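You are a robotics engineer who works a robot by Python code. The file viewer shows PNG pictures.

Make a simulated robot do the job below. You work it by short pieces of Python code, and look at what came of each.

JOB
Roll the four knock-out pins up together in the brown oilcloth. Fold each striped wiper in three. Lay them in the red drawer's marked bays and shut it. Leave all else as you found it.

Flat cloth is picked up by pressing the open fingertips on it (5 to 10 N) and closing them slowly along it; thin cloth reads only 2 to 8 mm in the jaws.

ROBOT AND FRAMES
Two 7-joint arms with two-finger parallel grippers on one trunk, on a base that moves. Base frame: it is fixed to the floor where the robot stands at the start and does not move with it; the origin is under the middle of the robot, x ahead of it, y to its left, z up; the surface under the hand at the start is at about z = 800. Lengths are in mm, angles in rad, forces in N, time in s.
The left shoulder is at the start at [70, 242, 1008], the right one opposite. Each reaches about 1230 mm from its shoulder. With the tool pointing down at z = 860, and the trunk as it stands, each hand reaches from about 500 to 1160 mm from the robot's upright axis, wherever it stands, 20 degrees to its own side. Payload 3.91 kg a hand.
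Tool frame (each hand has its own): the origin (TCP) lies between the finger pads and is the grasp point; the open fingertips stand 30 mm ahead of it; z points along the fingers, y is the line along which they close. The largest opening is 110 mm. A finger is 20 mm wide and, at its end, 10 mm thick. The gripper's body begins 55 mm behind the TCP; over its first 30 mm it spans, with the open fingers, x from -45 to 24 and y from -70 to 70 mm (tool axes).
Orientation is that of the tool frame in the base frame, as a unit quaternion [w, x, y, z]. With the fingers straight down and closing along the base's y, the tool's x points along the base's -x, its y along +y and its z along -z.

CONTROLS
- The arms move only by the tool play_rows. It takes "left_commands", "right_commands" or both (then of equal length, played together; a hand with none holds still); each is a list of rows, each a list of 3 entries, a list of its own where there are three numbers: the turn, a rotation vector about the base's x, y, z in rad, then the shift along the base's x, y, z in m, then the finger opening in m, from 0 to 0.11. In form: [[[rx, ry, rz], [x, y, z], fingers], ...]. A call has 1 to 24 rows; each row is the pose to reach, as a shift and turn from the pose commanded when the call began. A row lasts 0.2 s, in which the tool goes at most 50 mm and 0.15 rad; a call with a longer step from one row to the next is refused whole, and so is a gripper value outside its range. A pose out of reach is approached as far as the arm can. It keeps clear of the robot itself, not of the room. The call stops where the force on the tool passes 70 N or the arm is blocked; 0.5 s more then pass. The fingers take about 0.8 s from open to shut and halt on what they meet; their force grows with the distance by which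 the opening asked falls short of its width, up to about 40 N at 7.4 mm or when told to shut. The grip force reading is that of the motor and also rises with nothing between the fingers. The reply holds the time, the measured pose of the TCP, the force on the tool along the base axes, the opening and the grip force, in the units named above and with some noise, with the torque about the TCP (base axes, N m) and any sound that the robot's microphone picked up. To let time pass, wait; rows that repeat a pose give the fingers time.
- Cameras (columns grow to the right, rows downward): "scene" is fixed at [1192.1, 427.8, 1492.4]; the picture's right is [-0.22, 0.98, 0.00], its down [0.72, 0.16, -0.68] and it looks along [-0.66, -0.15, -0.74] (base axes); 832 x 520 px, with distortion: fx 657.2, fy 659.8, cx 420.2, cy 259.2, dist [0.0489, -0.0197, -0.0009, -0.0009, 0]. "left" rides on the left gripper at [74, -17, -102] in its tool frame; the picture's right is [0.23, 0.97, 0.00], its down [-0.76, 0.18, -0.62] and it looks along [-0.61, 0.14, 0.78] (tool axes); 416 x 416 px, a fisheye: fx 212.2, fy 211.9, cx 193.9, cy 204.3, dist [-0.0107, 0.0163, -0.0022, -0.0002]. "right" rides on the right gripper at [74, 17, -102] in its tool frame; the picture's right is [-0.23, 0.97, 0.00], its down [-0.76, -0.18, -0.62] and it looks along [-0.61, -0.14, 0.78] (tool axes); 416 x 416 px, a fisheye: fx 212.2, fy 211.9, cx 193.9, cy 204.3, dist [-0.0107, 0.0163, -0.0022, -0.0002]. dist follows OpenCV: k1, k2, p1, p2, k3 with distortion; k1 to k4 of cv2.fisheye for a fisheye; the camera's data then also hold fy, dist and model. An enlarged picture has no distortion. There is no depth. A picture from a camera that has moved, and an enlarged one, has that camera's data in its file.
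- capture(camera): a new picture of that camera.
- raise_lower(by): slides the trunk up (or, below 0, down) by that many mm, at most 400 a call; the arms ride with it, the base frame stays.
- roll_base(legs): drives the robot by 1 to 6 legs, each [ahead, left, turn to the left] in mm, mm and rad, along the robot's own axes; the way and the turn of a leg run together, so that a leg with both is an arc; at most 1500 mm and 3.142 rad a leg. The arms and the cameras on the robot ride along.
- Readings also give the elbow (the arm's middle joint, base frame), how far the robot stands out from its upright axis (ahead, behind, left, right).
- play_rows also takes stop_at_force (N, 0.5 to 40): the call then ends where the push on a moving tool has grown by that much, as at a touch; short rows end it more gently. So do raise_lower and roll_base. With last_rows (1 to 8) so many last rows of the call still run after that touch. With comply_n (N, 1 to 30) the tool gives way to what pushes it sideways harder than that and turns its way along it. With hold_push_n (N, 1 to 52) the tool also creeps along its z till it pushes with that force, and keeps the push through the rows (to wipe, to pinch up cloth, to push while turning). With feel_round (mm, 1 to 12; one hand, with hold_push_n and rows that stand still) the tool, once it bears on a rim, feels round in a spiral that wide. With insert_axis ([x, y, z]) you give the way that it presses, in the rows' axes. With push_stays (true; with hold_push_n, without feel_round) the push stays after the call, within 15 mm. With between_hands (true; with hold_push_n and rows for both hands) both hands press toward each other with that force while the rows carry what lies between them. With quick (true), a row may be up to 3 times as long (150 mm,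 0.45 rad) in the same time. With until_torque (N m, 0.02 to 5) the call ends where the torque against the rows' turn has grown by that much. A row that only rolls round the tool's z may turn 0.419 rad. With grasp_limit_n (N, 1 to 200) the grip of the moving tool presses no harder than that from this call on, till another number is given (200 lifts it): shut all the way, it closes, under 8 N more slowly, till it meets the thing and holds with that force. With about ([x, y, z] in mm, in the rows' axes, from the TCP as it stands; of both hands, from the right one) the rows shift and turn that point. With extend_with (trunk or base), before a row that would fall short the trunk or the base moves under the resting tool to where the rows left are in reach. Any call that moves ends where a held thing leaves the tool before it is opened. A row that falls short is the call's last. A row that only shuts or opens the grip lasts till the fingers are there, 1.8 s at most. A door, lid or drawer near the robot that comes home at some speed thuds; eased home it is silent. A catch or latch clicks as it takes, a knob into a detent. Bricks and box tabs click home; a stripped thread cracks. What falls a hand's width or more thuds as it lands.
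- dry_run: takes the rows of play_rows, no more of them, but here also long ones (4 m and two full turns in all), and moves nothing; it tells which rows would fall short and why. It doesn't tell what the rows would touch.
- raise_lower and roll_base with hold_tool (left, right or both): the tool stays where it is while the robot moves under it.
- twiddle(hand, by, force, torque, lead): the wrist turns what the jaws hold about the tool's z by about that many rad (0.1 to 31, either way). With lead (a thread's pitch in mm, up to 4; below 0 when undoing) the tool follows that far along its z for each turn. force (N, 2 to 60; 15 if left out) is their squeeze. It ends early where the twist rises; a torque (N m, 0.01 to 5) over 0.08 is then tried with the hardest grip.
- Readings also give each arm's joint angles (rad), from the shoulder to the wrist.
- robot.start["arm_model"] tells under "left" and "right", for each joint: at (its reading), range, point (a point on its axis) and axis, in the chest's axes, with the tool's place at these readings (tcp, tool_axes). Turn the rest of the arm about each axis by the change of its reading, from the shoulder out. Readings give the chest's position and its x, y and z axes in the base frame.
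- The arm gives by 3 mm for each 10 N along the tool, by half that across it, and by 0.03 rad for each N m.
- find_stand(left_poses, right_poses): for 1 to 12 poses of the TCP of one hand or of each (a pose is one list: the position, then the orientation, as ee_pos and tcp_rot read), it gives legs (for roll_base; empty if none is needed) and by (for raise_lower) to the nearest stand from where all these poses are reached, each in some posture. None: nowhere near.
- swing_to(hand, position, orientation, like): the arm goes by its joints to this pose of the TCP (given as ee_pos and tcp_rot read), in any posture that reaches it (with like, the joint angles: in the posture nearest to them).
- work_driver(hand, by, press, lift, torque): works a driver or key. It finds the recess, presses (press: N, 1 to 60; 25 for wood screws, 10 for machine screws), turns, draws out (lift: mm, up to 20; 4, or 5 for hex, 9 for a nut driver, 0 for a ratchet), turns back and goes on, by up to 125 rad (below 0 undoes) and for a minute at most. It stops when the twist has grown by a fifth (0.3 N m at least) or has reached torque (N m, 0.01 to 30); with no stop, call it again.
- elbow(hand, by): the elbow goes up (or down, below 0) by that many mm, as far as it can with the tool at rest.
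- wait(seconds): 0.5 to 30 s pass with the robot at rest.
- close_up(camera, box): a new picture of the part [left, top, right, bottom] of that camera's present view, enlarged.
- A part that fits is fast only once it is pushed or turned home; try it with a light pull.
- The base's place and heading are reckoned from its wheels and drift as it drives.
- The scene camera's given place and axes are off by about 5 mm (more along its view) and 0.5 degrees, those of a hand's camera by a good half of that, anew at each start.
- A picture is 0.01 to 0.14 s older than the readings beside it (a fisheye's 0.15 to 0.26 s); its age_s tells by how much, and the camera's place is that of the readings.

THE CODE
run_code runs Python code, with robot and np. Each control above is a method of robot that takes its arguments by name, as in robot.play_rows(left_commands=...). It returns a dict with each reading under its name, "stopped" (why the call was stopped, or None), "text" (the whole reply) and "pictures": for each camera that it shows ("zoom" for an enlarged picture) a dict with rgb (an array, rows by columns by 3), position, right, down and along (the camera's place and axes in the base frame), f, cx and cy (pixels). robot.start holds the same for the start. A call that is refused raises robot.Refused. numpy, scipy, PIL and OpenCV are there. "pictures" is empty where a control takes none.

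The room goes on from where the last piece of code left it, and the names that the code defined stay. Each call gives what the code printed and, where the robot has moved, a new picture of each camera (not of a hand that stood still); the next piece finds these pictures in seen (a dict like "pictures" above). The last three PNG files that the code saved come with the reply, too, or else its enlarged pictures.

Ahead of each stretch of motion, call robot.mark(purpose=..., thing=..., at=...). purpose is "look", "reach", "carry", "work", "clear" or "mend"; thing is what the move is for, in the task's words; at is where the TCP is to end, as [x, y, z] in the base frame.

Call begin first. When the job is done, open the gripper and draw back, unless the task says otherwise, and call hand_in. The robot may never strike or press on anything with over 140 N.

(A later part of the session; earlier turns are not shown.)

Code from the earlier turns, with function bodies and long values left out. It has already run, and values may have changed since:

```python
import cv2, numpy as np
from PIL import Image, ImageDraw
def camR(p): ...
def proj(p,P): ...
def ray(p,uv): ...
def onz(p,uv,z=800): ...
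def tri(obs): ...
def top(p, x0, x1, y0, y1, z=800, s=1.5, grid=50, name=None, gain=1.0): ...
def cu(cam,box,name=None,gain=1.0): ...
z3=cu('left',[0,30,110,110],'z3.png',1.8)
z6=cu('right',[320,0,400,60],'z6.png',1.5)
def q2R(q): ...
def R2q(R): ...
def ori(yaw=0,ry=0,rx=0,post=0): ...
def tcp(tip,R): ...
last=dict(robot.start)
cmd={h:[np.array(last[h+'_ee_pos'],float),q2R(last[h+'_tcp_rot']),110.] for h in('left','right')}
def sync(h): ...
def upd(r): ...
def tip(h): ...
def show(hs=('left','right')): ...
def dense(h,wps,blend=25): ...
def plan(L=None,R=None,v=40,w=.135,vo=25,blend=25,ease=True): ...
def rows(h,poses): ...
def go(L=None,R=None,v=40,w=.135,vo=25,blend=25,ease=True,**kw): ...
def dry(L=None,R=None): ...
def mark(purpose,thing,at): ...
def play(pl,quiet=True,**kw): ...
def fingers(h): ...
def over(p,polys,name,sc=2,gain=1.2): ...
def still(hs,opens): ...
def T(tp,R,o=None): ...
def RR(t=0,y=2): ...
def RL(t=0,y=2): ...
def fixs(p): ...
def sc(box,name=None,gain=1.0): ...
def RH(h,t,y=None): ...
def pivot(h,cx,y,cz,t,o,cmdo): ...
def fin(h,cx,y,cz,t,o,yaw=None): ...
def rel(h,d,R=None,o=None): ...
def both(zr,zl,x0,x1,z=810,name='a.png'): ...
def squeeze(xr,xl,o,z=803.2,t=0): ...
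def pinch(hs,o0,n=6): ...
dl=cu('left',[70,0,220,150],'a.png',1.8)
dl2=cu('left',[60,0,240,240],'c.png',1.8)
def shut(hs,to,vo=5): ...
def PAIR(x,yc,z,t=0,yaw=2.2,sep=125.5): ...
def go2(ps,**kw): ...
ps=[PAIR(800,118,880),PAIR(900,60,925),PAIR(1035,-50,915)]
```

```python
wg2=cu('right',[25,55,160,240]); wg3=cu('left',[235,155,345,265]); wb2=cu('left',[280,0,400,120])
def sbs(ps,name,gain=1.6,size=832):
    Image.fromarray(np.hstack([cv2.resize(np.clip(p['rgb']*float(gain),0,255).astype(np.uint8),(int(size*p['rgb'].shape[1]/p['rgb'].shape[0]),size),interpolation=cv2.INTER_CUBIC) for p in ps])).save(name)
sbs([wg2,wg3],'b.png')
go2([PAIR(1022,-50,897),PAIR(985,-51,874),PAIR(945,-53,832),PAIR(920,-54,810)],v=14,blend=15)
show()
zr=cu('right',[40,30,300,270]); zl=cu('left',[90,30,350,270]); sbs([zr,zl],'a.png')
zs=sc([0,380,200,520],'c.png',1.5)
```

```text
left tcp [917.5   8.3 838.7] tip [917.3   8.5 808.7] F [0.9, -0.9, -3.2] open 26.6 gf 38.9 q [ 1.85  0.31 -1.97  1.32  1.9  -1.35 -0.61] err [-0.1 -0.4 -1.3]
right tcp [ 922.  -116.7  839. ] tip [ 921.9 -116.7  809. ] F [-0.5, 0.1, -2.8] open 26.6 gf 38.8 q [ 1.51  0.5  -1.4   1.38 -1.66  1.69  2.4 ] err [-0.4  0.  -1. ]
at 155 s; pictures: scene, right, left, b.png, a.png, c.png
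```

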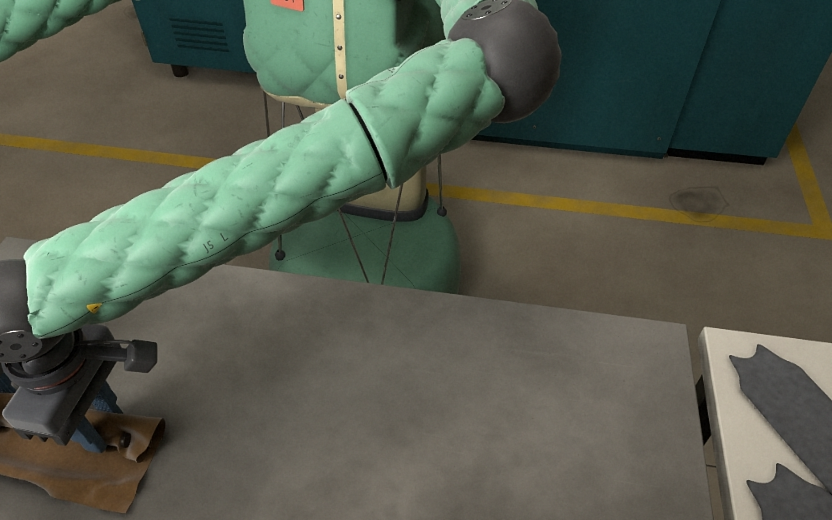

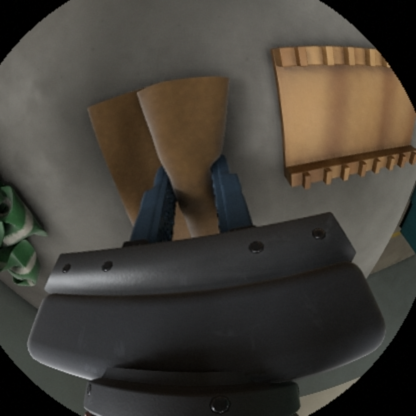

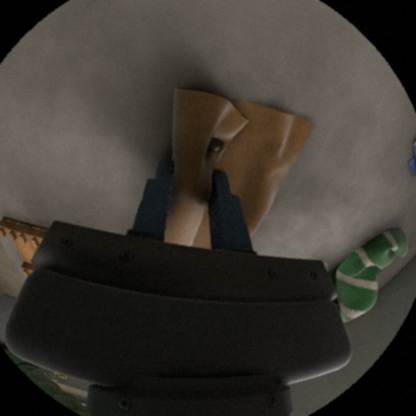

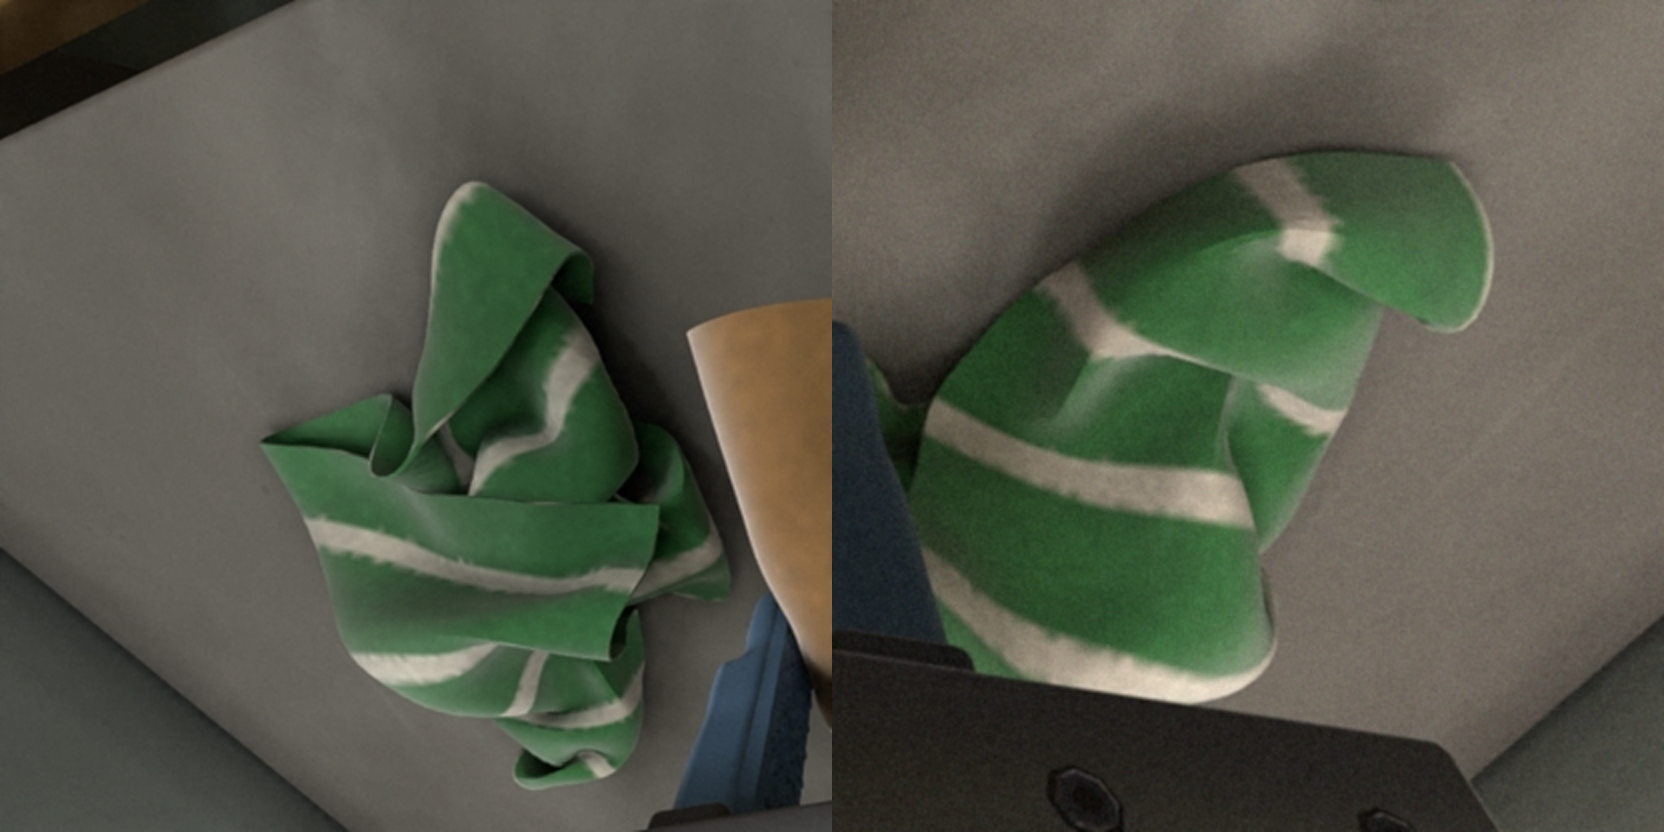

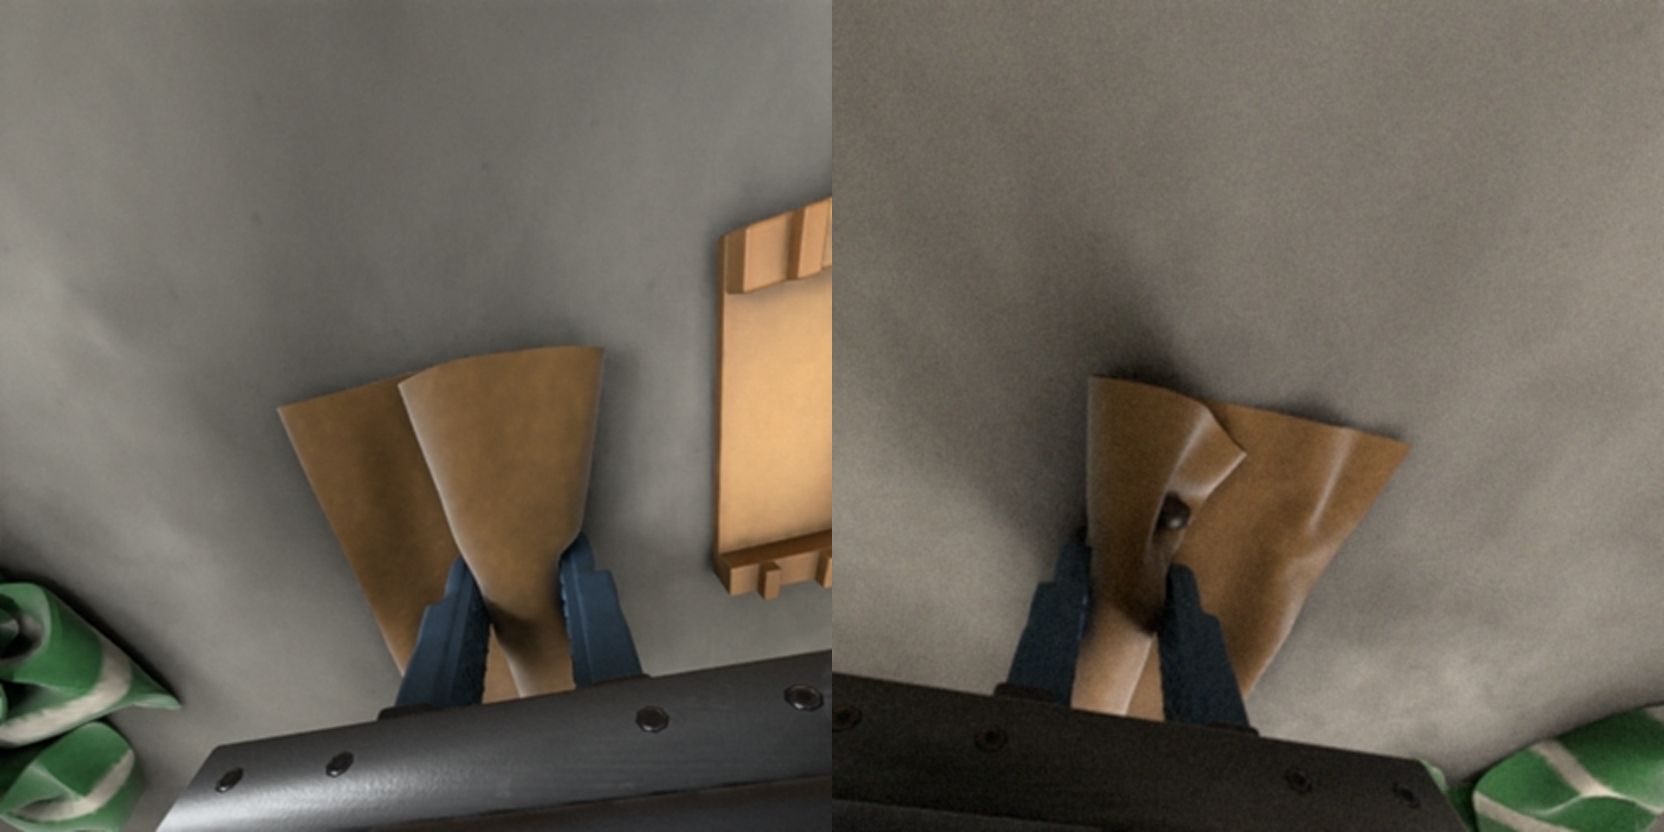

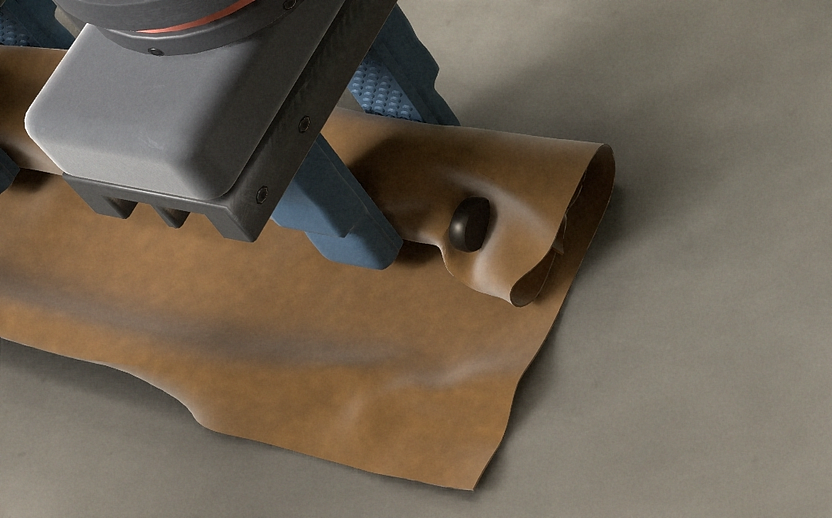

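```python
go2([PAIR(918,-54,805)],v=5)
show()
def PO(p,o): return tuple((a[0],a[1],o) for a in p)
for h in cmd: cmd[h][2]=26
mark('work','roll the last of the oilcloth',(925,-117,870))
go2([PO(PAIR(920,-54,806),32),PO(PAIR(934,-53.5,808),64)],vo=7,blend=0,ease=False)
go2([PO(PAIR(932,-53.5,838),64),PO(PAIR(918,-54,846),20)],v=20,vo=25,blend=8)
show()
zr=cu('right',[60,30,300,270]); zl=cu('left',[90,30,330,270]); 
def both(zr,zl,x0,x1,z=810,name='a.png',ym=-55,w=160):
    a=top(zr,x0,x1,ym-w,ym,z=z,s=4,grid=10,gain=1.4)
    c=top(zl,x0,x1,ym,ym+w,z=z,s=4,grid=10,gain=1.6)
    Image.fromarray(np.hstack([a,c])).save(name)
both(zr,zl,860,1040)
zs=sc([0,380,200,520],'c.png',1.5)
```

```text
left tcp [915.6   8.8 834.6] tip [915.4   9.  804.6] F [1.4, -0.5, -1.9] open 26.6 gf 39.1 q [ 1.84  0.31 -1.97  1.32  1.9  -1.35 -0.61] err [ 0.   0.1 -0.4]
right tcp [ 920.3 -117.   834.9] tip [ 920.2 -117.   804.9] F [-0.2, 0.1, -1.4] open 26.6 gf 38.9 q [ 1.5   0.5  -1.41  1.39 -1.66  1.68  2.41] err [-0.1 -0.3 -0.1]
left tcp [915.3   8.9 874.7] tip [915.2   9.2 844.7] F [0.6, 0.0, -0.6] open 20.0 gf 0.1 q [ 1.89  0.31 -1.96  1.32  1.93 -1.38 -0.62] err [-0.3  0.2 -1.3]
right tcp [ 920.5 -117.6  875. ] tip [ 920.5 -117.5  845. ] F [0.1, -0.3, 0.3] open 20.4 gf 0.0 q [ 1.54  0.5  -1.39  1.38 -1.64  1.72  2.4 ] err [ 0.1 -0.9 -1. ]
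at 159 s; pictures: scene, right, left, a.png, c.png
```

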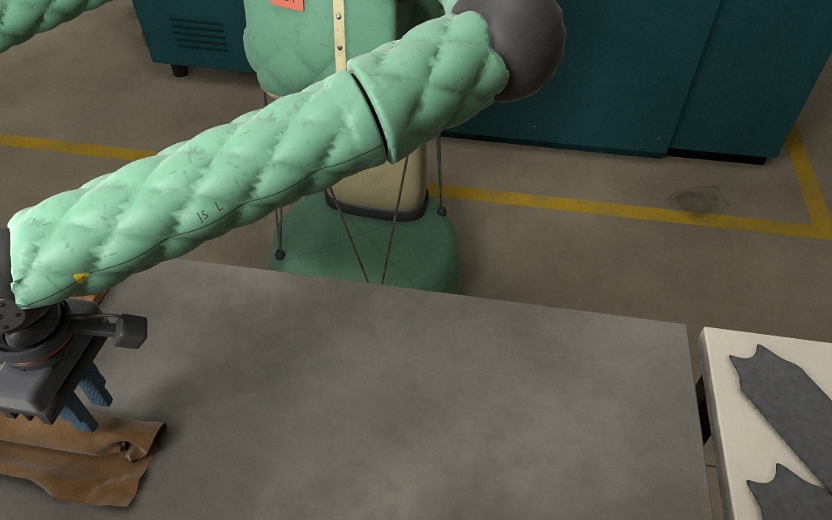

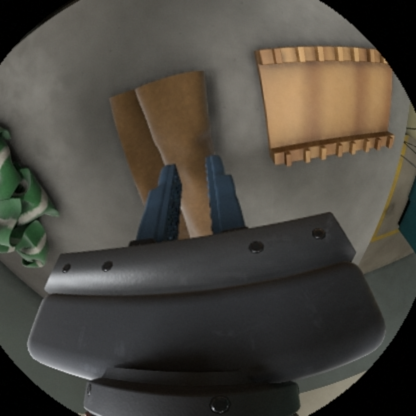

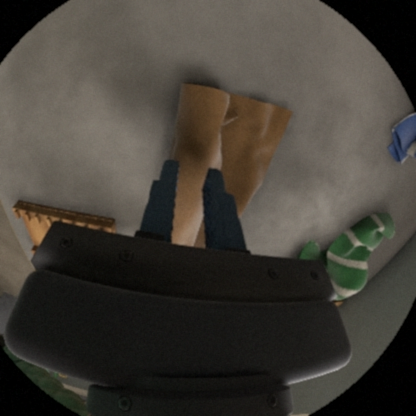

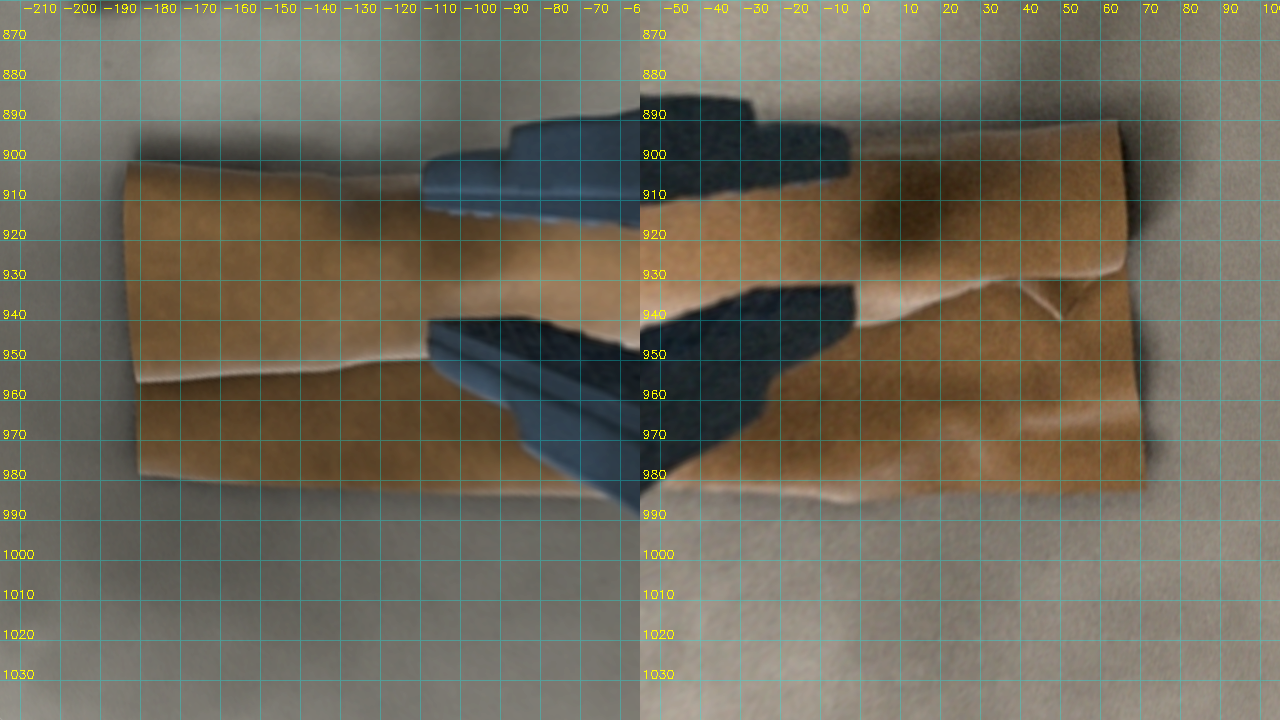

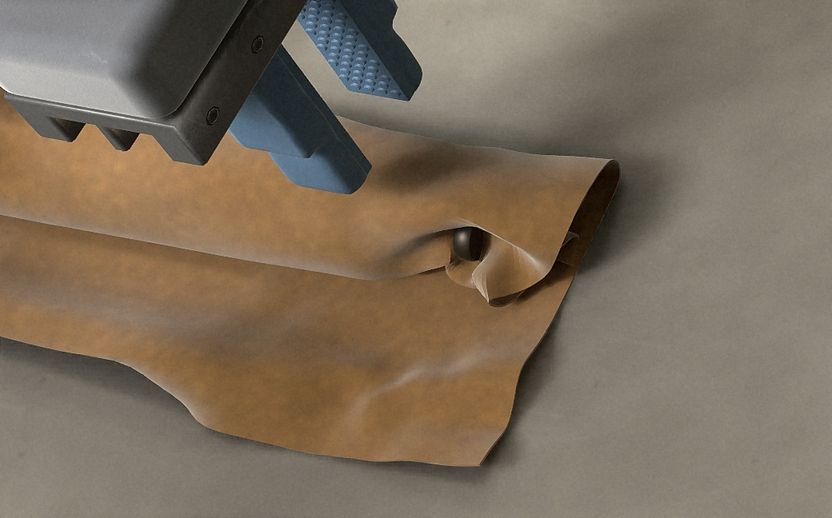

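```python
go2([PO(PAIR(912,-54,836),9)],v=15)
r=play(still(('left','right'),[9]*8),hold_push_n=3.5)
show()
zs=sc([0,380,200,520],'c.png',1.5)
```

```text
left tcp [909.1   8.9 853.8] tip [909.1   9.  823.8] F [0.8, -0.1, 3.0] open 9.6 gf 0.4 q [ 1.87  0.32 -1.96  1.34  1.91 -1.36 -0.6 ] err [0. 0. 0.]
right tcp [ 913.8 -116.4  854.7] tip [ 913.8 -116.3  824.7] F [-0.1, -0.5, 0.3] open 8.5 gf 0.1 q [ 1.52  0.51 -1.4   1.4  -1.65  1.7   2.42] err [0. 0. 0.]
at 162 s; pictures: scene, right, left, c.png
```

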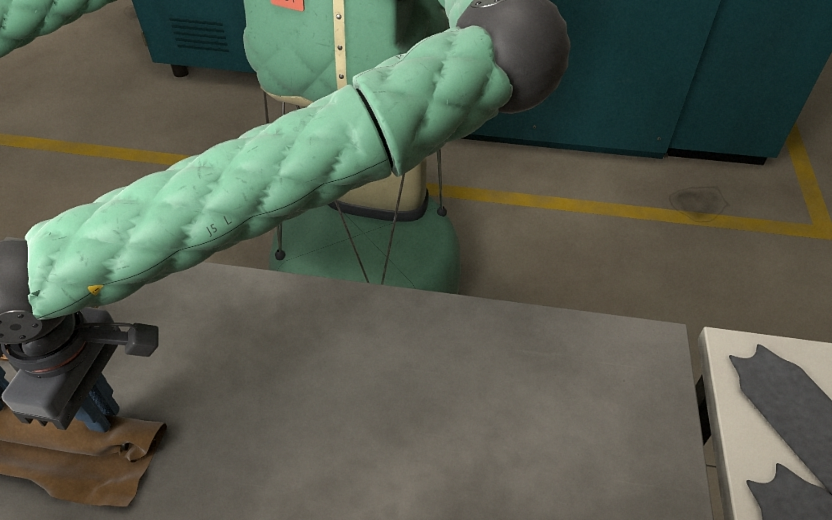

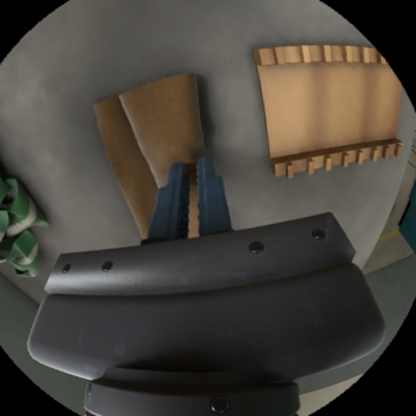

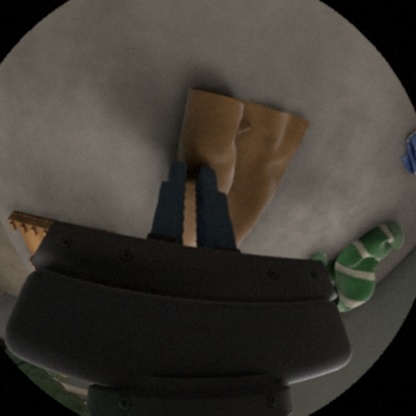

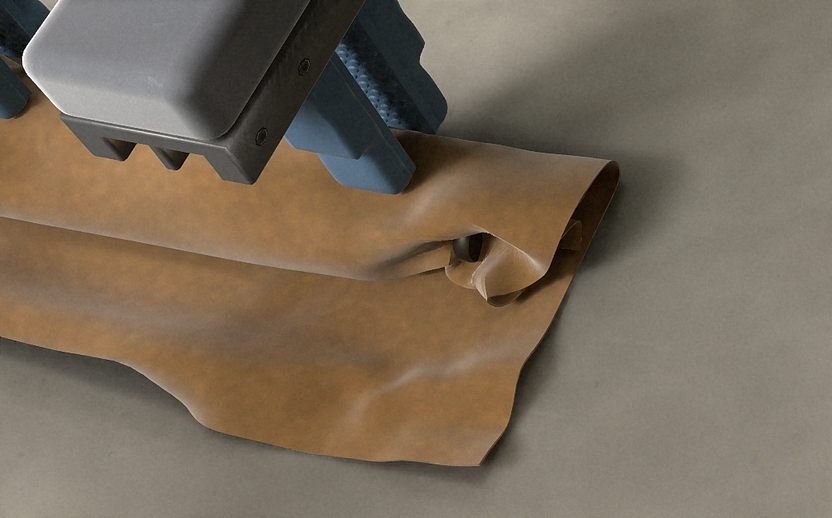

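```python
mark('work','roll the last of the oilcloth',(1005,-113,852))
pl=plan(R=[rel('right',(46,1.7,0))],L=[rel('left',(46,1.7,0))],v=3.3,ease=False)
st=still(('left','right'),[9]*3)
r=play({h:st[h]+pl[h] for h in pl},hold_push_n=4)
show()
zr=cu('right',[60,30,300,270]); zl=cu('left',[90,30,330,270]); both(zr,zl,860,1040)
zs=sc([0,380,200,520],'c.png',1.5)
```

```text
left tcp [955.3  10.7 845.1] tip [955.1  10.9 815.1] F [-0.1, 0.8, 4.7] open 8.1 gf 0.3 q [ 1.82  0.27 -1.94  1.18  1.9  -1.39 -0.7 ] err [0. 0. 0.]
right tcp [ 960.  -115.   846.1] tip [ 960.  -114.9  816.1] F [-0.2, -0.6, 4.7] open 8.5 gf 0.3 q [ 1.52  0.44 -1.4   1.24 -1.66  1.69  2.33] err [0. 0. 0.]
at 166 s; pictures: scene, right, left, a.png, c.png
```

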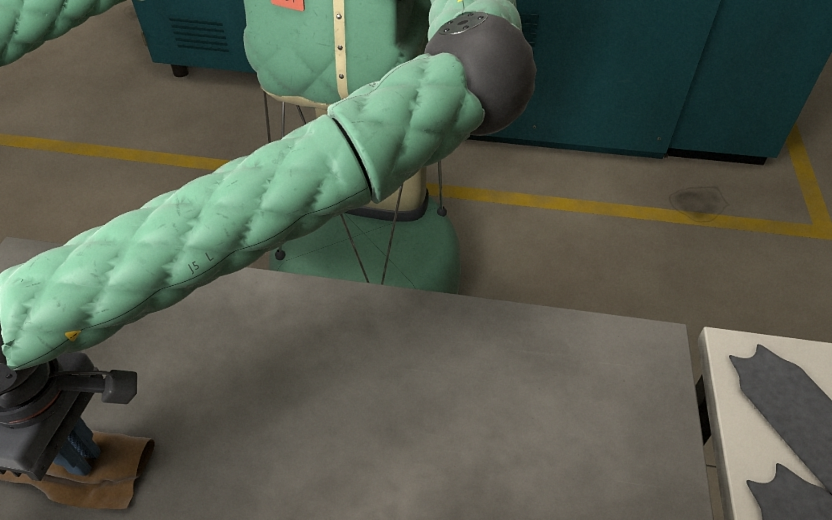

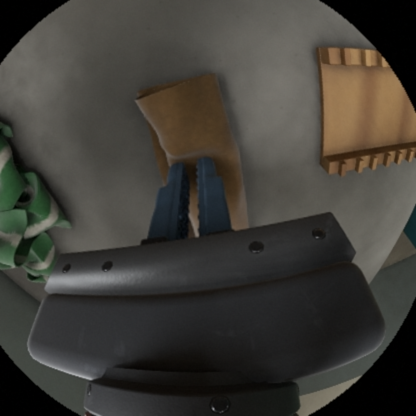

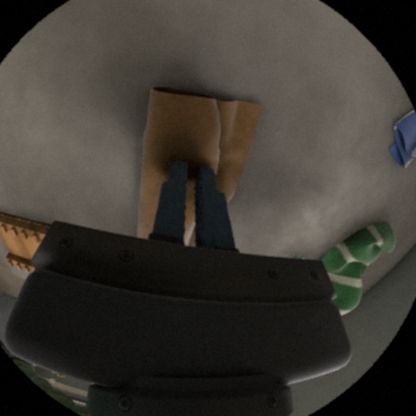

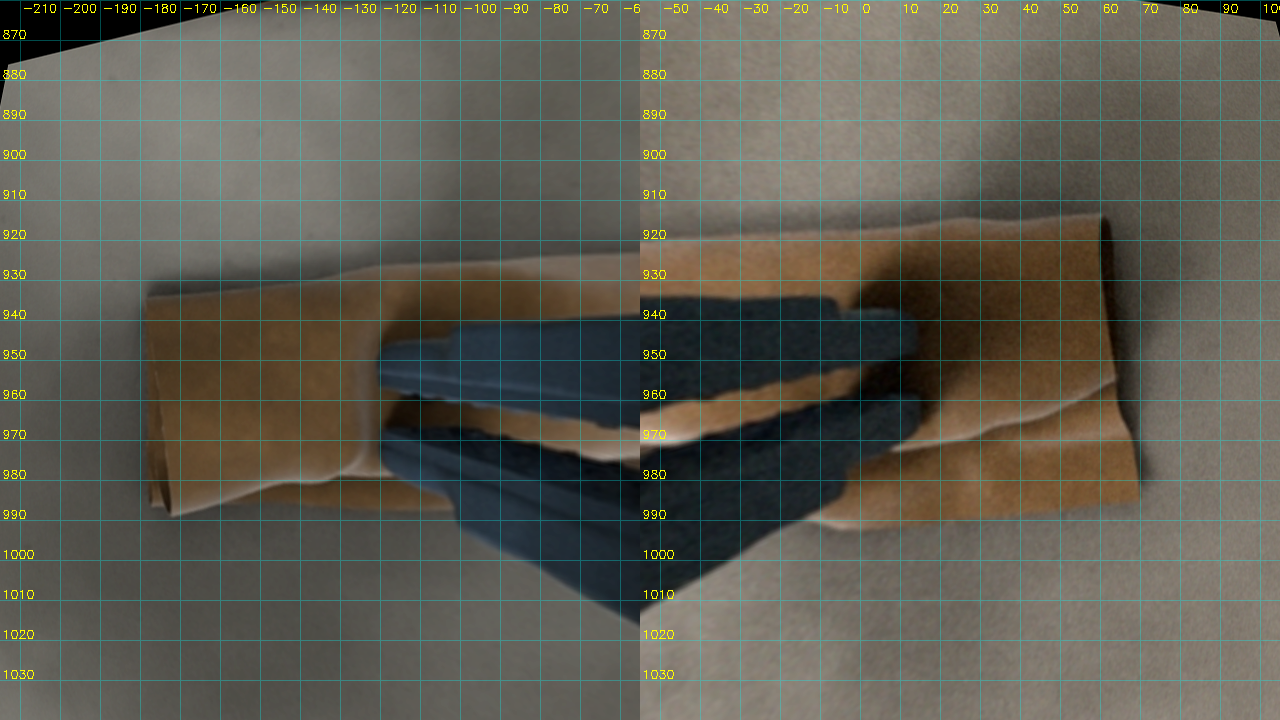

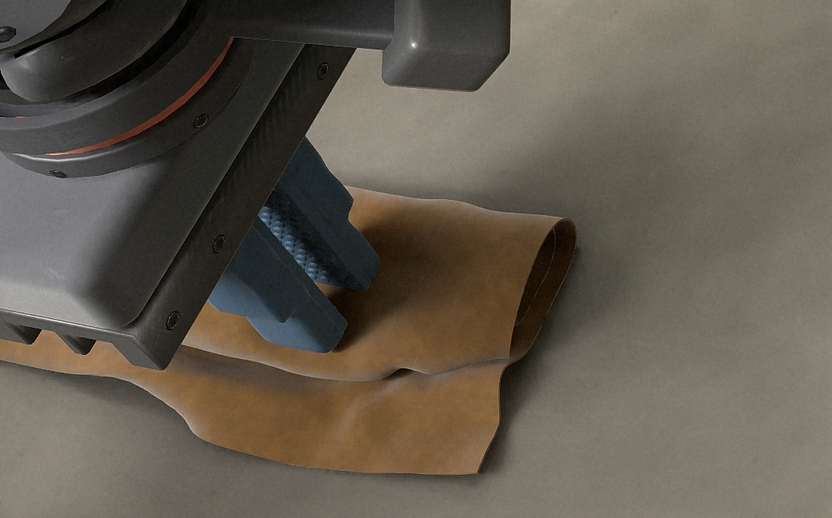

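```python
go(R=[rel('right',(-2,0,11)),rel('right',(-27,-1,11)),rel('right',(-29,-1,2))],L=[rel('left',(-2,0,12)),rel('left',(-30,-1,12)),rel('left',(-32,-1,2.5))],v=14,blend=6)
pl=plan(R=[rel('right',(76,2.5,0))],L=[rel('left',(86,2.5,0))],v=4.4,ease=False)
st=still(('left','right'),[9]*3)
r=play({h:st[h]+pl[h] for h in pl},hold_push_n=4)
show()
mark('clear','oilcloth roll',(990,-113,900))
go(R=[rel('right',(0,0,45))],L=[rel('left',(0,0,45))],v=20)
zr=cu('right',[60,30,300,270]); zl=cu('left',[90,30,330,270]); both(zr,zl,900,1080)
zs=sc([0,400,200,520],'c.png',1.5)
```

```text
stopped: stopped in row 5 (right hand): the force on the tool passed its limit at 140 N (the readings are from after the stop); the commanded pose is now the measured one
left tcp [925.4   9.7 845.4] tip [925.2   9.9 815.4] F [0.1, 0.8, -0.6] open 8.1 gf 0.1 q [ 1.84  0.31 -1.94  1.29  1.89 -1.37 -0.63] err [0. 0. 0.]
right tcp [ 932.8 -115.9  846.6] tip [ 932.9 -115.7  816.6] F [0.0, 0.5, 0.7] open 11.5 gf 0.1 q [ 1.52  0.49 -1.4   1.35 -1.66  1.69  2.38] err [0. 0. 0.]
STOPPED stopped in row 5 (right hand): the force on the tool passed its limit at 140 N (the readings are from after the stop); the commanded pose is now the measured one
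at 174 s; hardest force stop 140 N; pictures: scene, right, left, a.png, c.png
```

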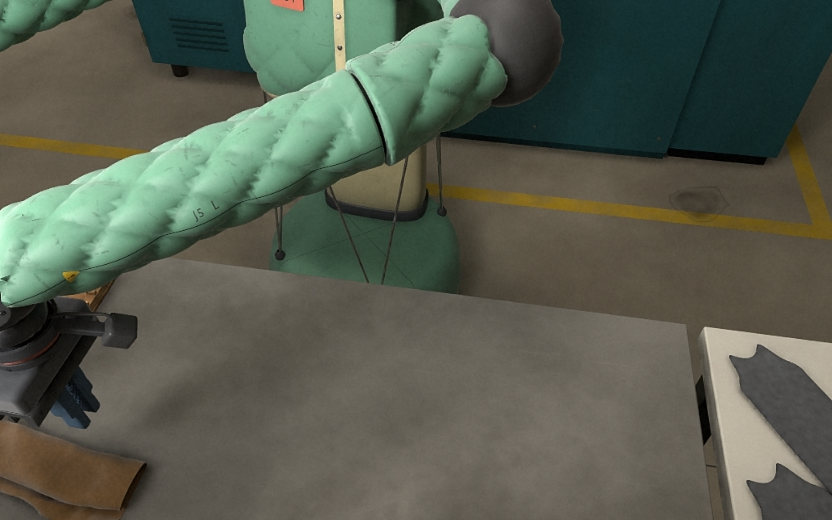

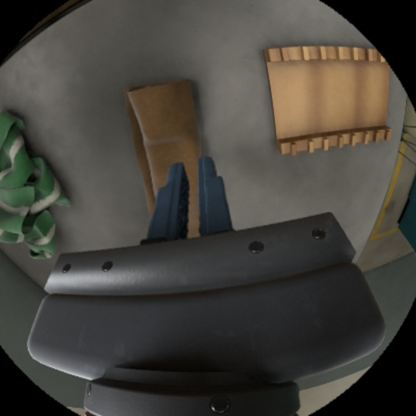

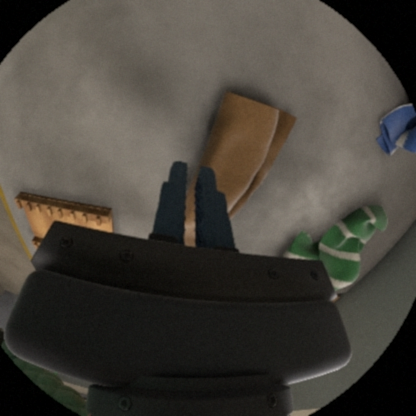

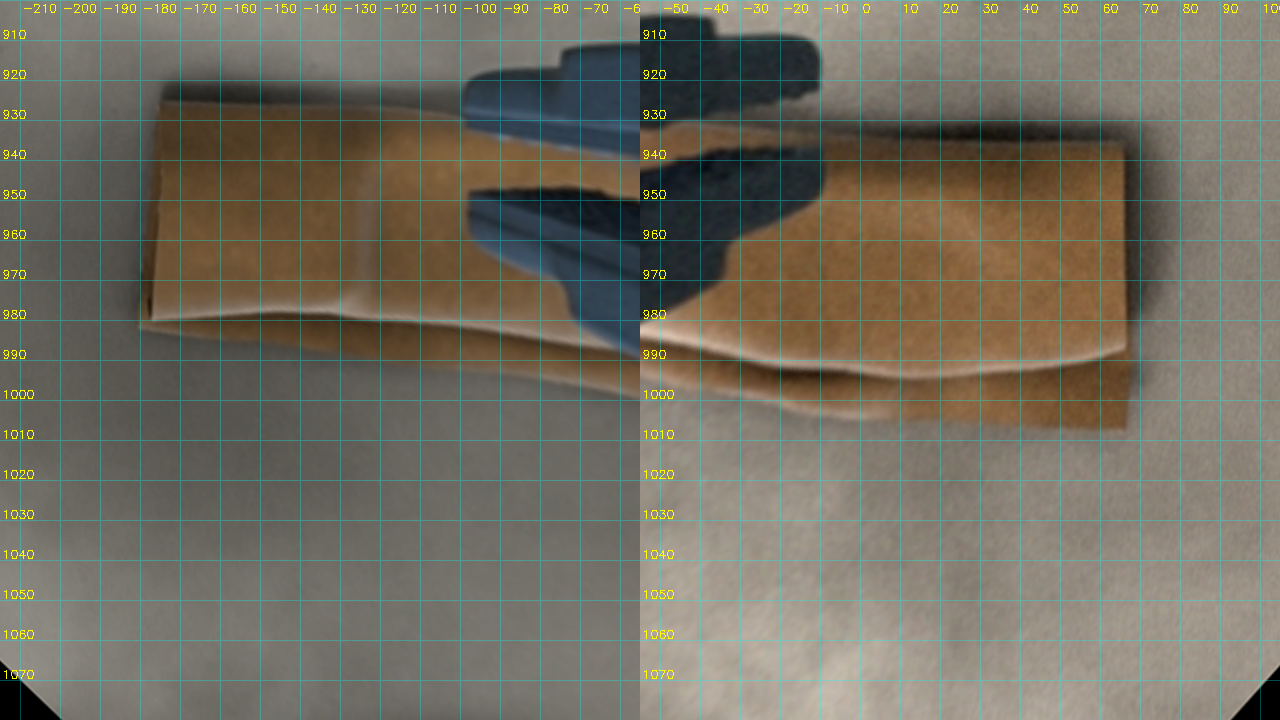

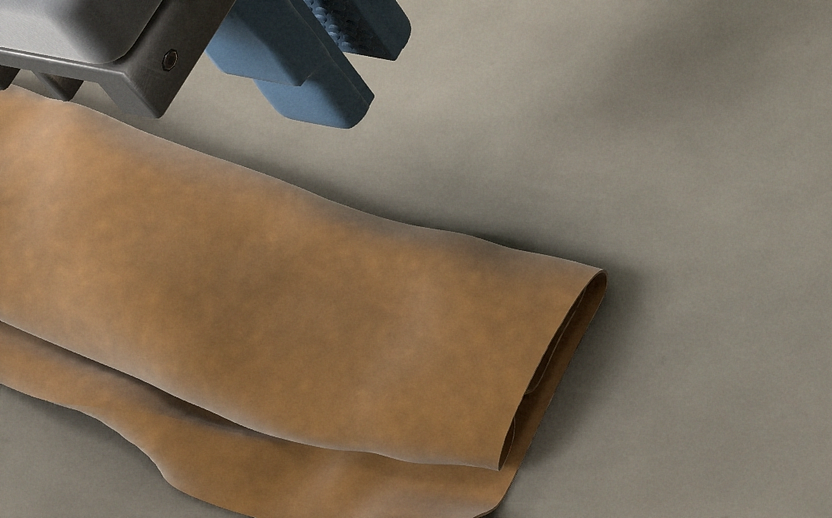

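```python
print(r['text'])
z1_=cu('right',[110,70,220,180]); z2_=cu('left',[200,75,310,185]); sbs([z1_,z2_],'a.png',1.8)
zs=sc([90,440,170,520],'c.png',2.0)
```

```text
clock: 173.0
left_ee_pos: [925.4, 9.7, 845.4]
left_tcp_rot: [-0.004, 0.693, 0.721, 0.0]
left_ft_force: [0.1, 0.8, -0.6]
left_ft_torque: [-0.09, 0.01, 0.01]
left_opening: 8.1
left_gripper_force: 0.1
left_joint angles: [1.836, 0.309, -1.941, 1.292, 1.89, -1.374, -0.627]
left_elbow: [581.0, 374.0, 1133.0]
right_ee_pos: [932.8, -115.9, 846.6]
right_tcp_rot: [-0.003, 0.72, -0.694, -0.001]
right_ft_force: [0.0, 0.5, 0.7]
right_ft_torque: [-0.05, 0.01, -0.01]
right_opening: 11.5
right_gripper_force: 0.1
right_joint angles: [1.515, 0.487, -1.398, 1.347, -1.662, 1.689, 2.382]
right_elbow: [564.0, -464.0, 986.0]
left joints allow a turn about the tool's z of: [2.269, -3.84]
right joints allow a turn about the tool's z of: [0.524, -5.236]
trunk travel left (down, up): [-453.0, 487.0]
robot x, y, heading: [-0.7, 1.8, 0.0]
stands out: [990.0, 270.0, 470.0, 560.0]
chest position: [12.7, -0.6, 1007.0]
chest axes: [[0.9999, -0.0001, -0.0125], [0.0001, 1.0, 0.0006], [0.0125, -0.0006, 0.9999]]
heard: thud
stops so far: 1, the hardest at 140 N
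stopped in row 5 (right hand): the force on the tool passed its limit at 140 N (the readings are from after the stop); the commanded pose is now the measured one
at 174 s; pictures: a.png, c.png
```

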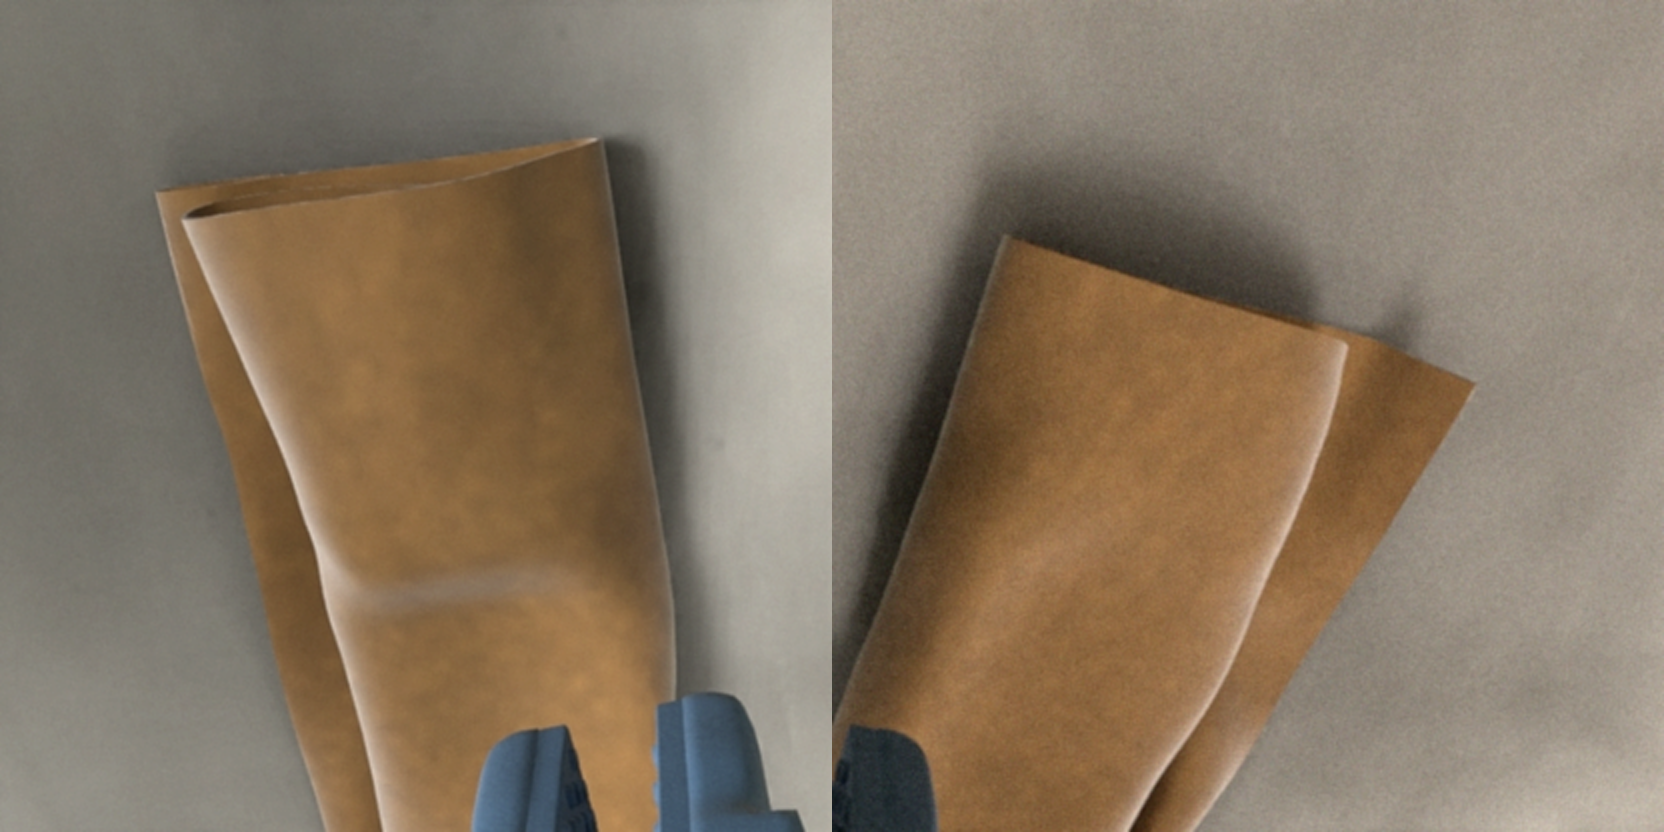

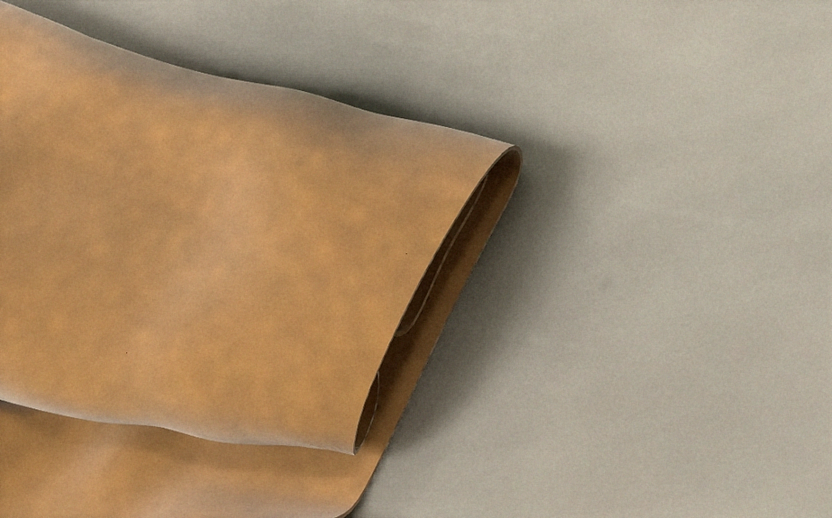

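```python
print('root',onz(dl,[(262,241),(192,218),(170,0)],710.5))
print('leg',tri([(dl,(192,215)),(z3,(227,274)),(z6,(150,190))]))
print('lower front edge',tri([(dl2,(302,230)),(dl,(234,200))]))
HB=np.array([601.3,344.5,710.5]); DN=np.array([np.cos(np.radians(3.5)),np.sin(np.radians(3.5)),0])
for t in (-45,-32):
    Rh=RL(t,3.5); ax=Rh.apply([0,0,1])
    W=[T((720,250,900),RL(-20,3.5)),T(HB-60*ax,Rh),T(HB+13*ax,Rh)]+[T(HB+13*ax-d*DN,Rh) for d in (100,200,250,300,350)]
    dry(L=W)
    print(robot.find_stand(left_poses=[[list(map(float,w[0])),R2q(w[1])] for w in W])['text'])
```

```text
root [[639.896 272.954 710.5  ]
 [602.75  271.466 710.5  ]
 [596.122 331.316 710.5  ]]
leg (array([604.812, 276.695, 711.108]), [4.6, 2.6, 3.1])
lower front edge (array([569.3, 265.3, 920.3]), [0.0, 0.0])
left hand would fall short: row 2, 3, 4, 5, 6, 7, 8 (row 2: joint 4 at its end (1 is at the shoulder); short by 58.0 mm and 0.105 rad; the last pose is in reach with the trunk moved by 250.0 mm; with extend_with the robot looks for a place from which the rows are in reach)
Traceback (most recent call last):
  File "code52", line 10, in <module>
    print(robot.find_stand(left_poses=[[list(map(float,w[0])),R2q(w[1])] for w in W])['text'])
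          ~~~~~~~~~~~~~~~~^^^^^^^^^^^^^^^^^^^^^^^^^^^^^^^^^^^^^^^^^^^^^^^^^^^^^^^^^^^
Refused: a pose must be a list of 7 entries
at 174 s; pictures: scene
```

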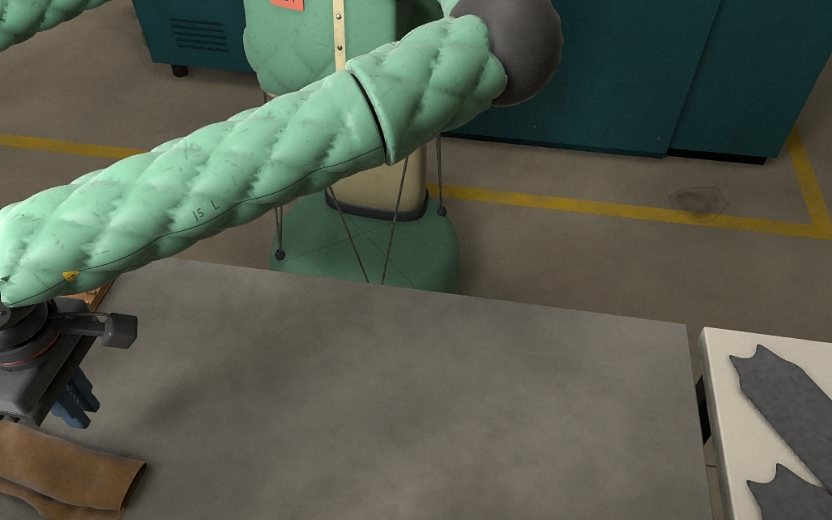

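```python
def P7(w): return [float(a) for a in w[0]]+R2q(w[1])
def stand(L=None,R=None):
    a={}
    if L: a['left_poses']=[P7(w) for w in L]
    if R: a['right_poses']=[P7(w) for w in R]
    r=robot.find_stand(**a); print({k:v for k,v in r.items() if k in('legs','by','text')} if r else None)
for t in (-45,-30):
    Rh=RL(t,3.5); ax=Rh.apply([0,0,1])
    W=[T(HB-60*ax,Rh),T(HB+13*ax,Rh)]+[T(HB+13*ax-d*DN,Rh) for d in (100,200,250,300,350)]
    stand(L=W)
```

```text
{'text': 'legs: []\nby: 300.0', 'legs': [], 'by': 300.0}
{'text': 'legs: []\nby: 300.0', 'legs': [], 'by': 300.0}
at 174 s; pictures: scene
```

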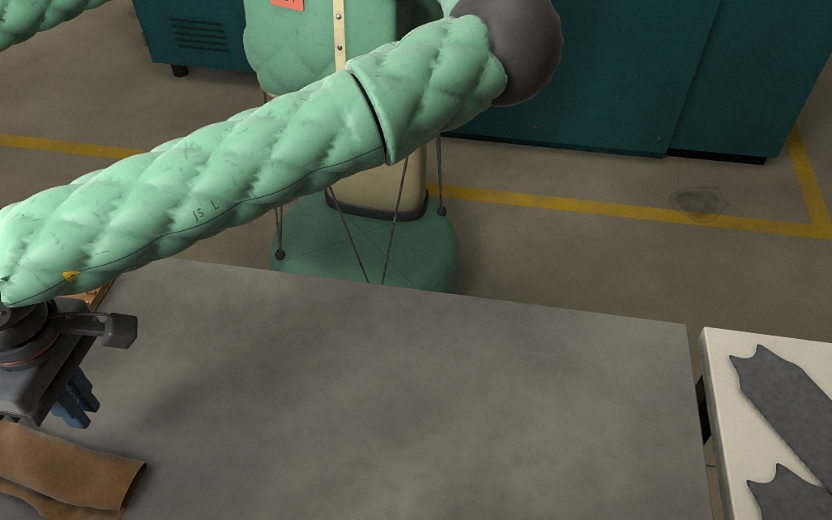

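```python
mark('reach','red drawer handle',(590,344,722))
r=upd(robot.raise_lower(by=300)); sync('left'); sync('right'); show()
print(r['text'])
Rh=RL(-42,3.5); ax=Rh.apply([0,0,1])
W=[T((700,260,960),RL(-20,3.5)),T(HB-90*ax,Rh),T(HB+13*ax,Rh)]+[T(HB+13*ax-d*DN,Rh) for d in (100,200,250,300,350)]
dry(L=W)
hr=robot.capture(camera='right')['pictures']['right']; hl=robot.capture(camera='left')['pictures']['left']
a=cu('right',[20,60,200,240]); b=cu('left',[210,20,400,230]); sbs([a,b],'a.png'); wg4=a; wb3=b
```

```text
left tcp [ 926.2    8.7 1190. ] tip [ 926.     8.9 1160. ] F [0.1, 0.2, -0.5] open 8.1 gf 0.0 q [ 1.88  0.31 -1.92  1.29  1.92 -1.42 -0.63] err [0. 0. 0.]
right tcp [ 933.5 -116.  1191. ] tip [ 933.5 -115.8 1161. ] F [0.0, 0.1, -0.2] open 9.2 gf 0.2 q [ 1.56  0.49 -1.38  1.35 -1.63  1.74  2.39] err [0. 0. 0.]
clock: 178.3
left_ee_pos: [926.2, 8.7, 1190.0]
left_tcp_rot: [-0.004, 0.693, 0.721, 0.0]
left_ft_force: [0.1, 0.2, -0.5]
left_ft_torque: [-0.02, 0.01, 0.01]
left_opening: 8.1
left_gripper_force: 0.0
left_joint angles: [1.88, 0.311, -1.923, 1.292, 1.92, -1.417, -0.632]
left_elbow: [574.0, 375.0, 1455.0]
right_ee_pos: [933.5, -116.0, 1191.0]
right_tcp_rot: [-0.003, 0.72, -0.694, -0.002]
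right_ft_force: [0.0, 0.1, -0.2]
right_ft_torque: [-0.02, -0.01, -0.01]
right_opening: 9.2
right_gripper_force: 0.2
right_joint angles: [1.555, 0.487, -1.377, 1.349, -1.634, 1.735, 2.388]
right_elbow: [565.0, -463.0, 1307.0]
trunk travel left (down, up): [-753.0, 187.0]
robot x, y, heading: [-0.8, 1.8, 0.0]
stands out: [990.0, 270.0, 470.0, 560.0]
chest position: [16.6, -1.0, 1306.6]
chest axes: [[0.9999, -0.0001, -0.0126], [0.0001, 1.0, 0.0008], [0.0126, -0.0008, 0.9999]]
stops so far: 1, the hardest at 140 N
every row is in reach
at 178 s; pictures: scene, right, left, a.png
```

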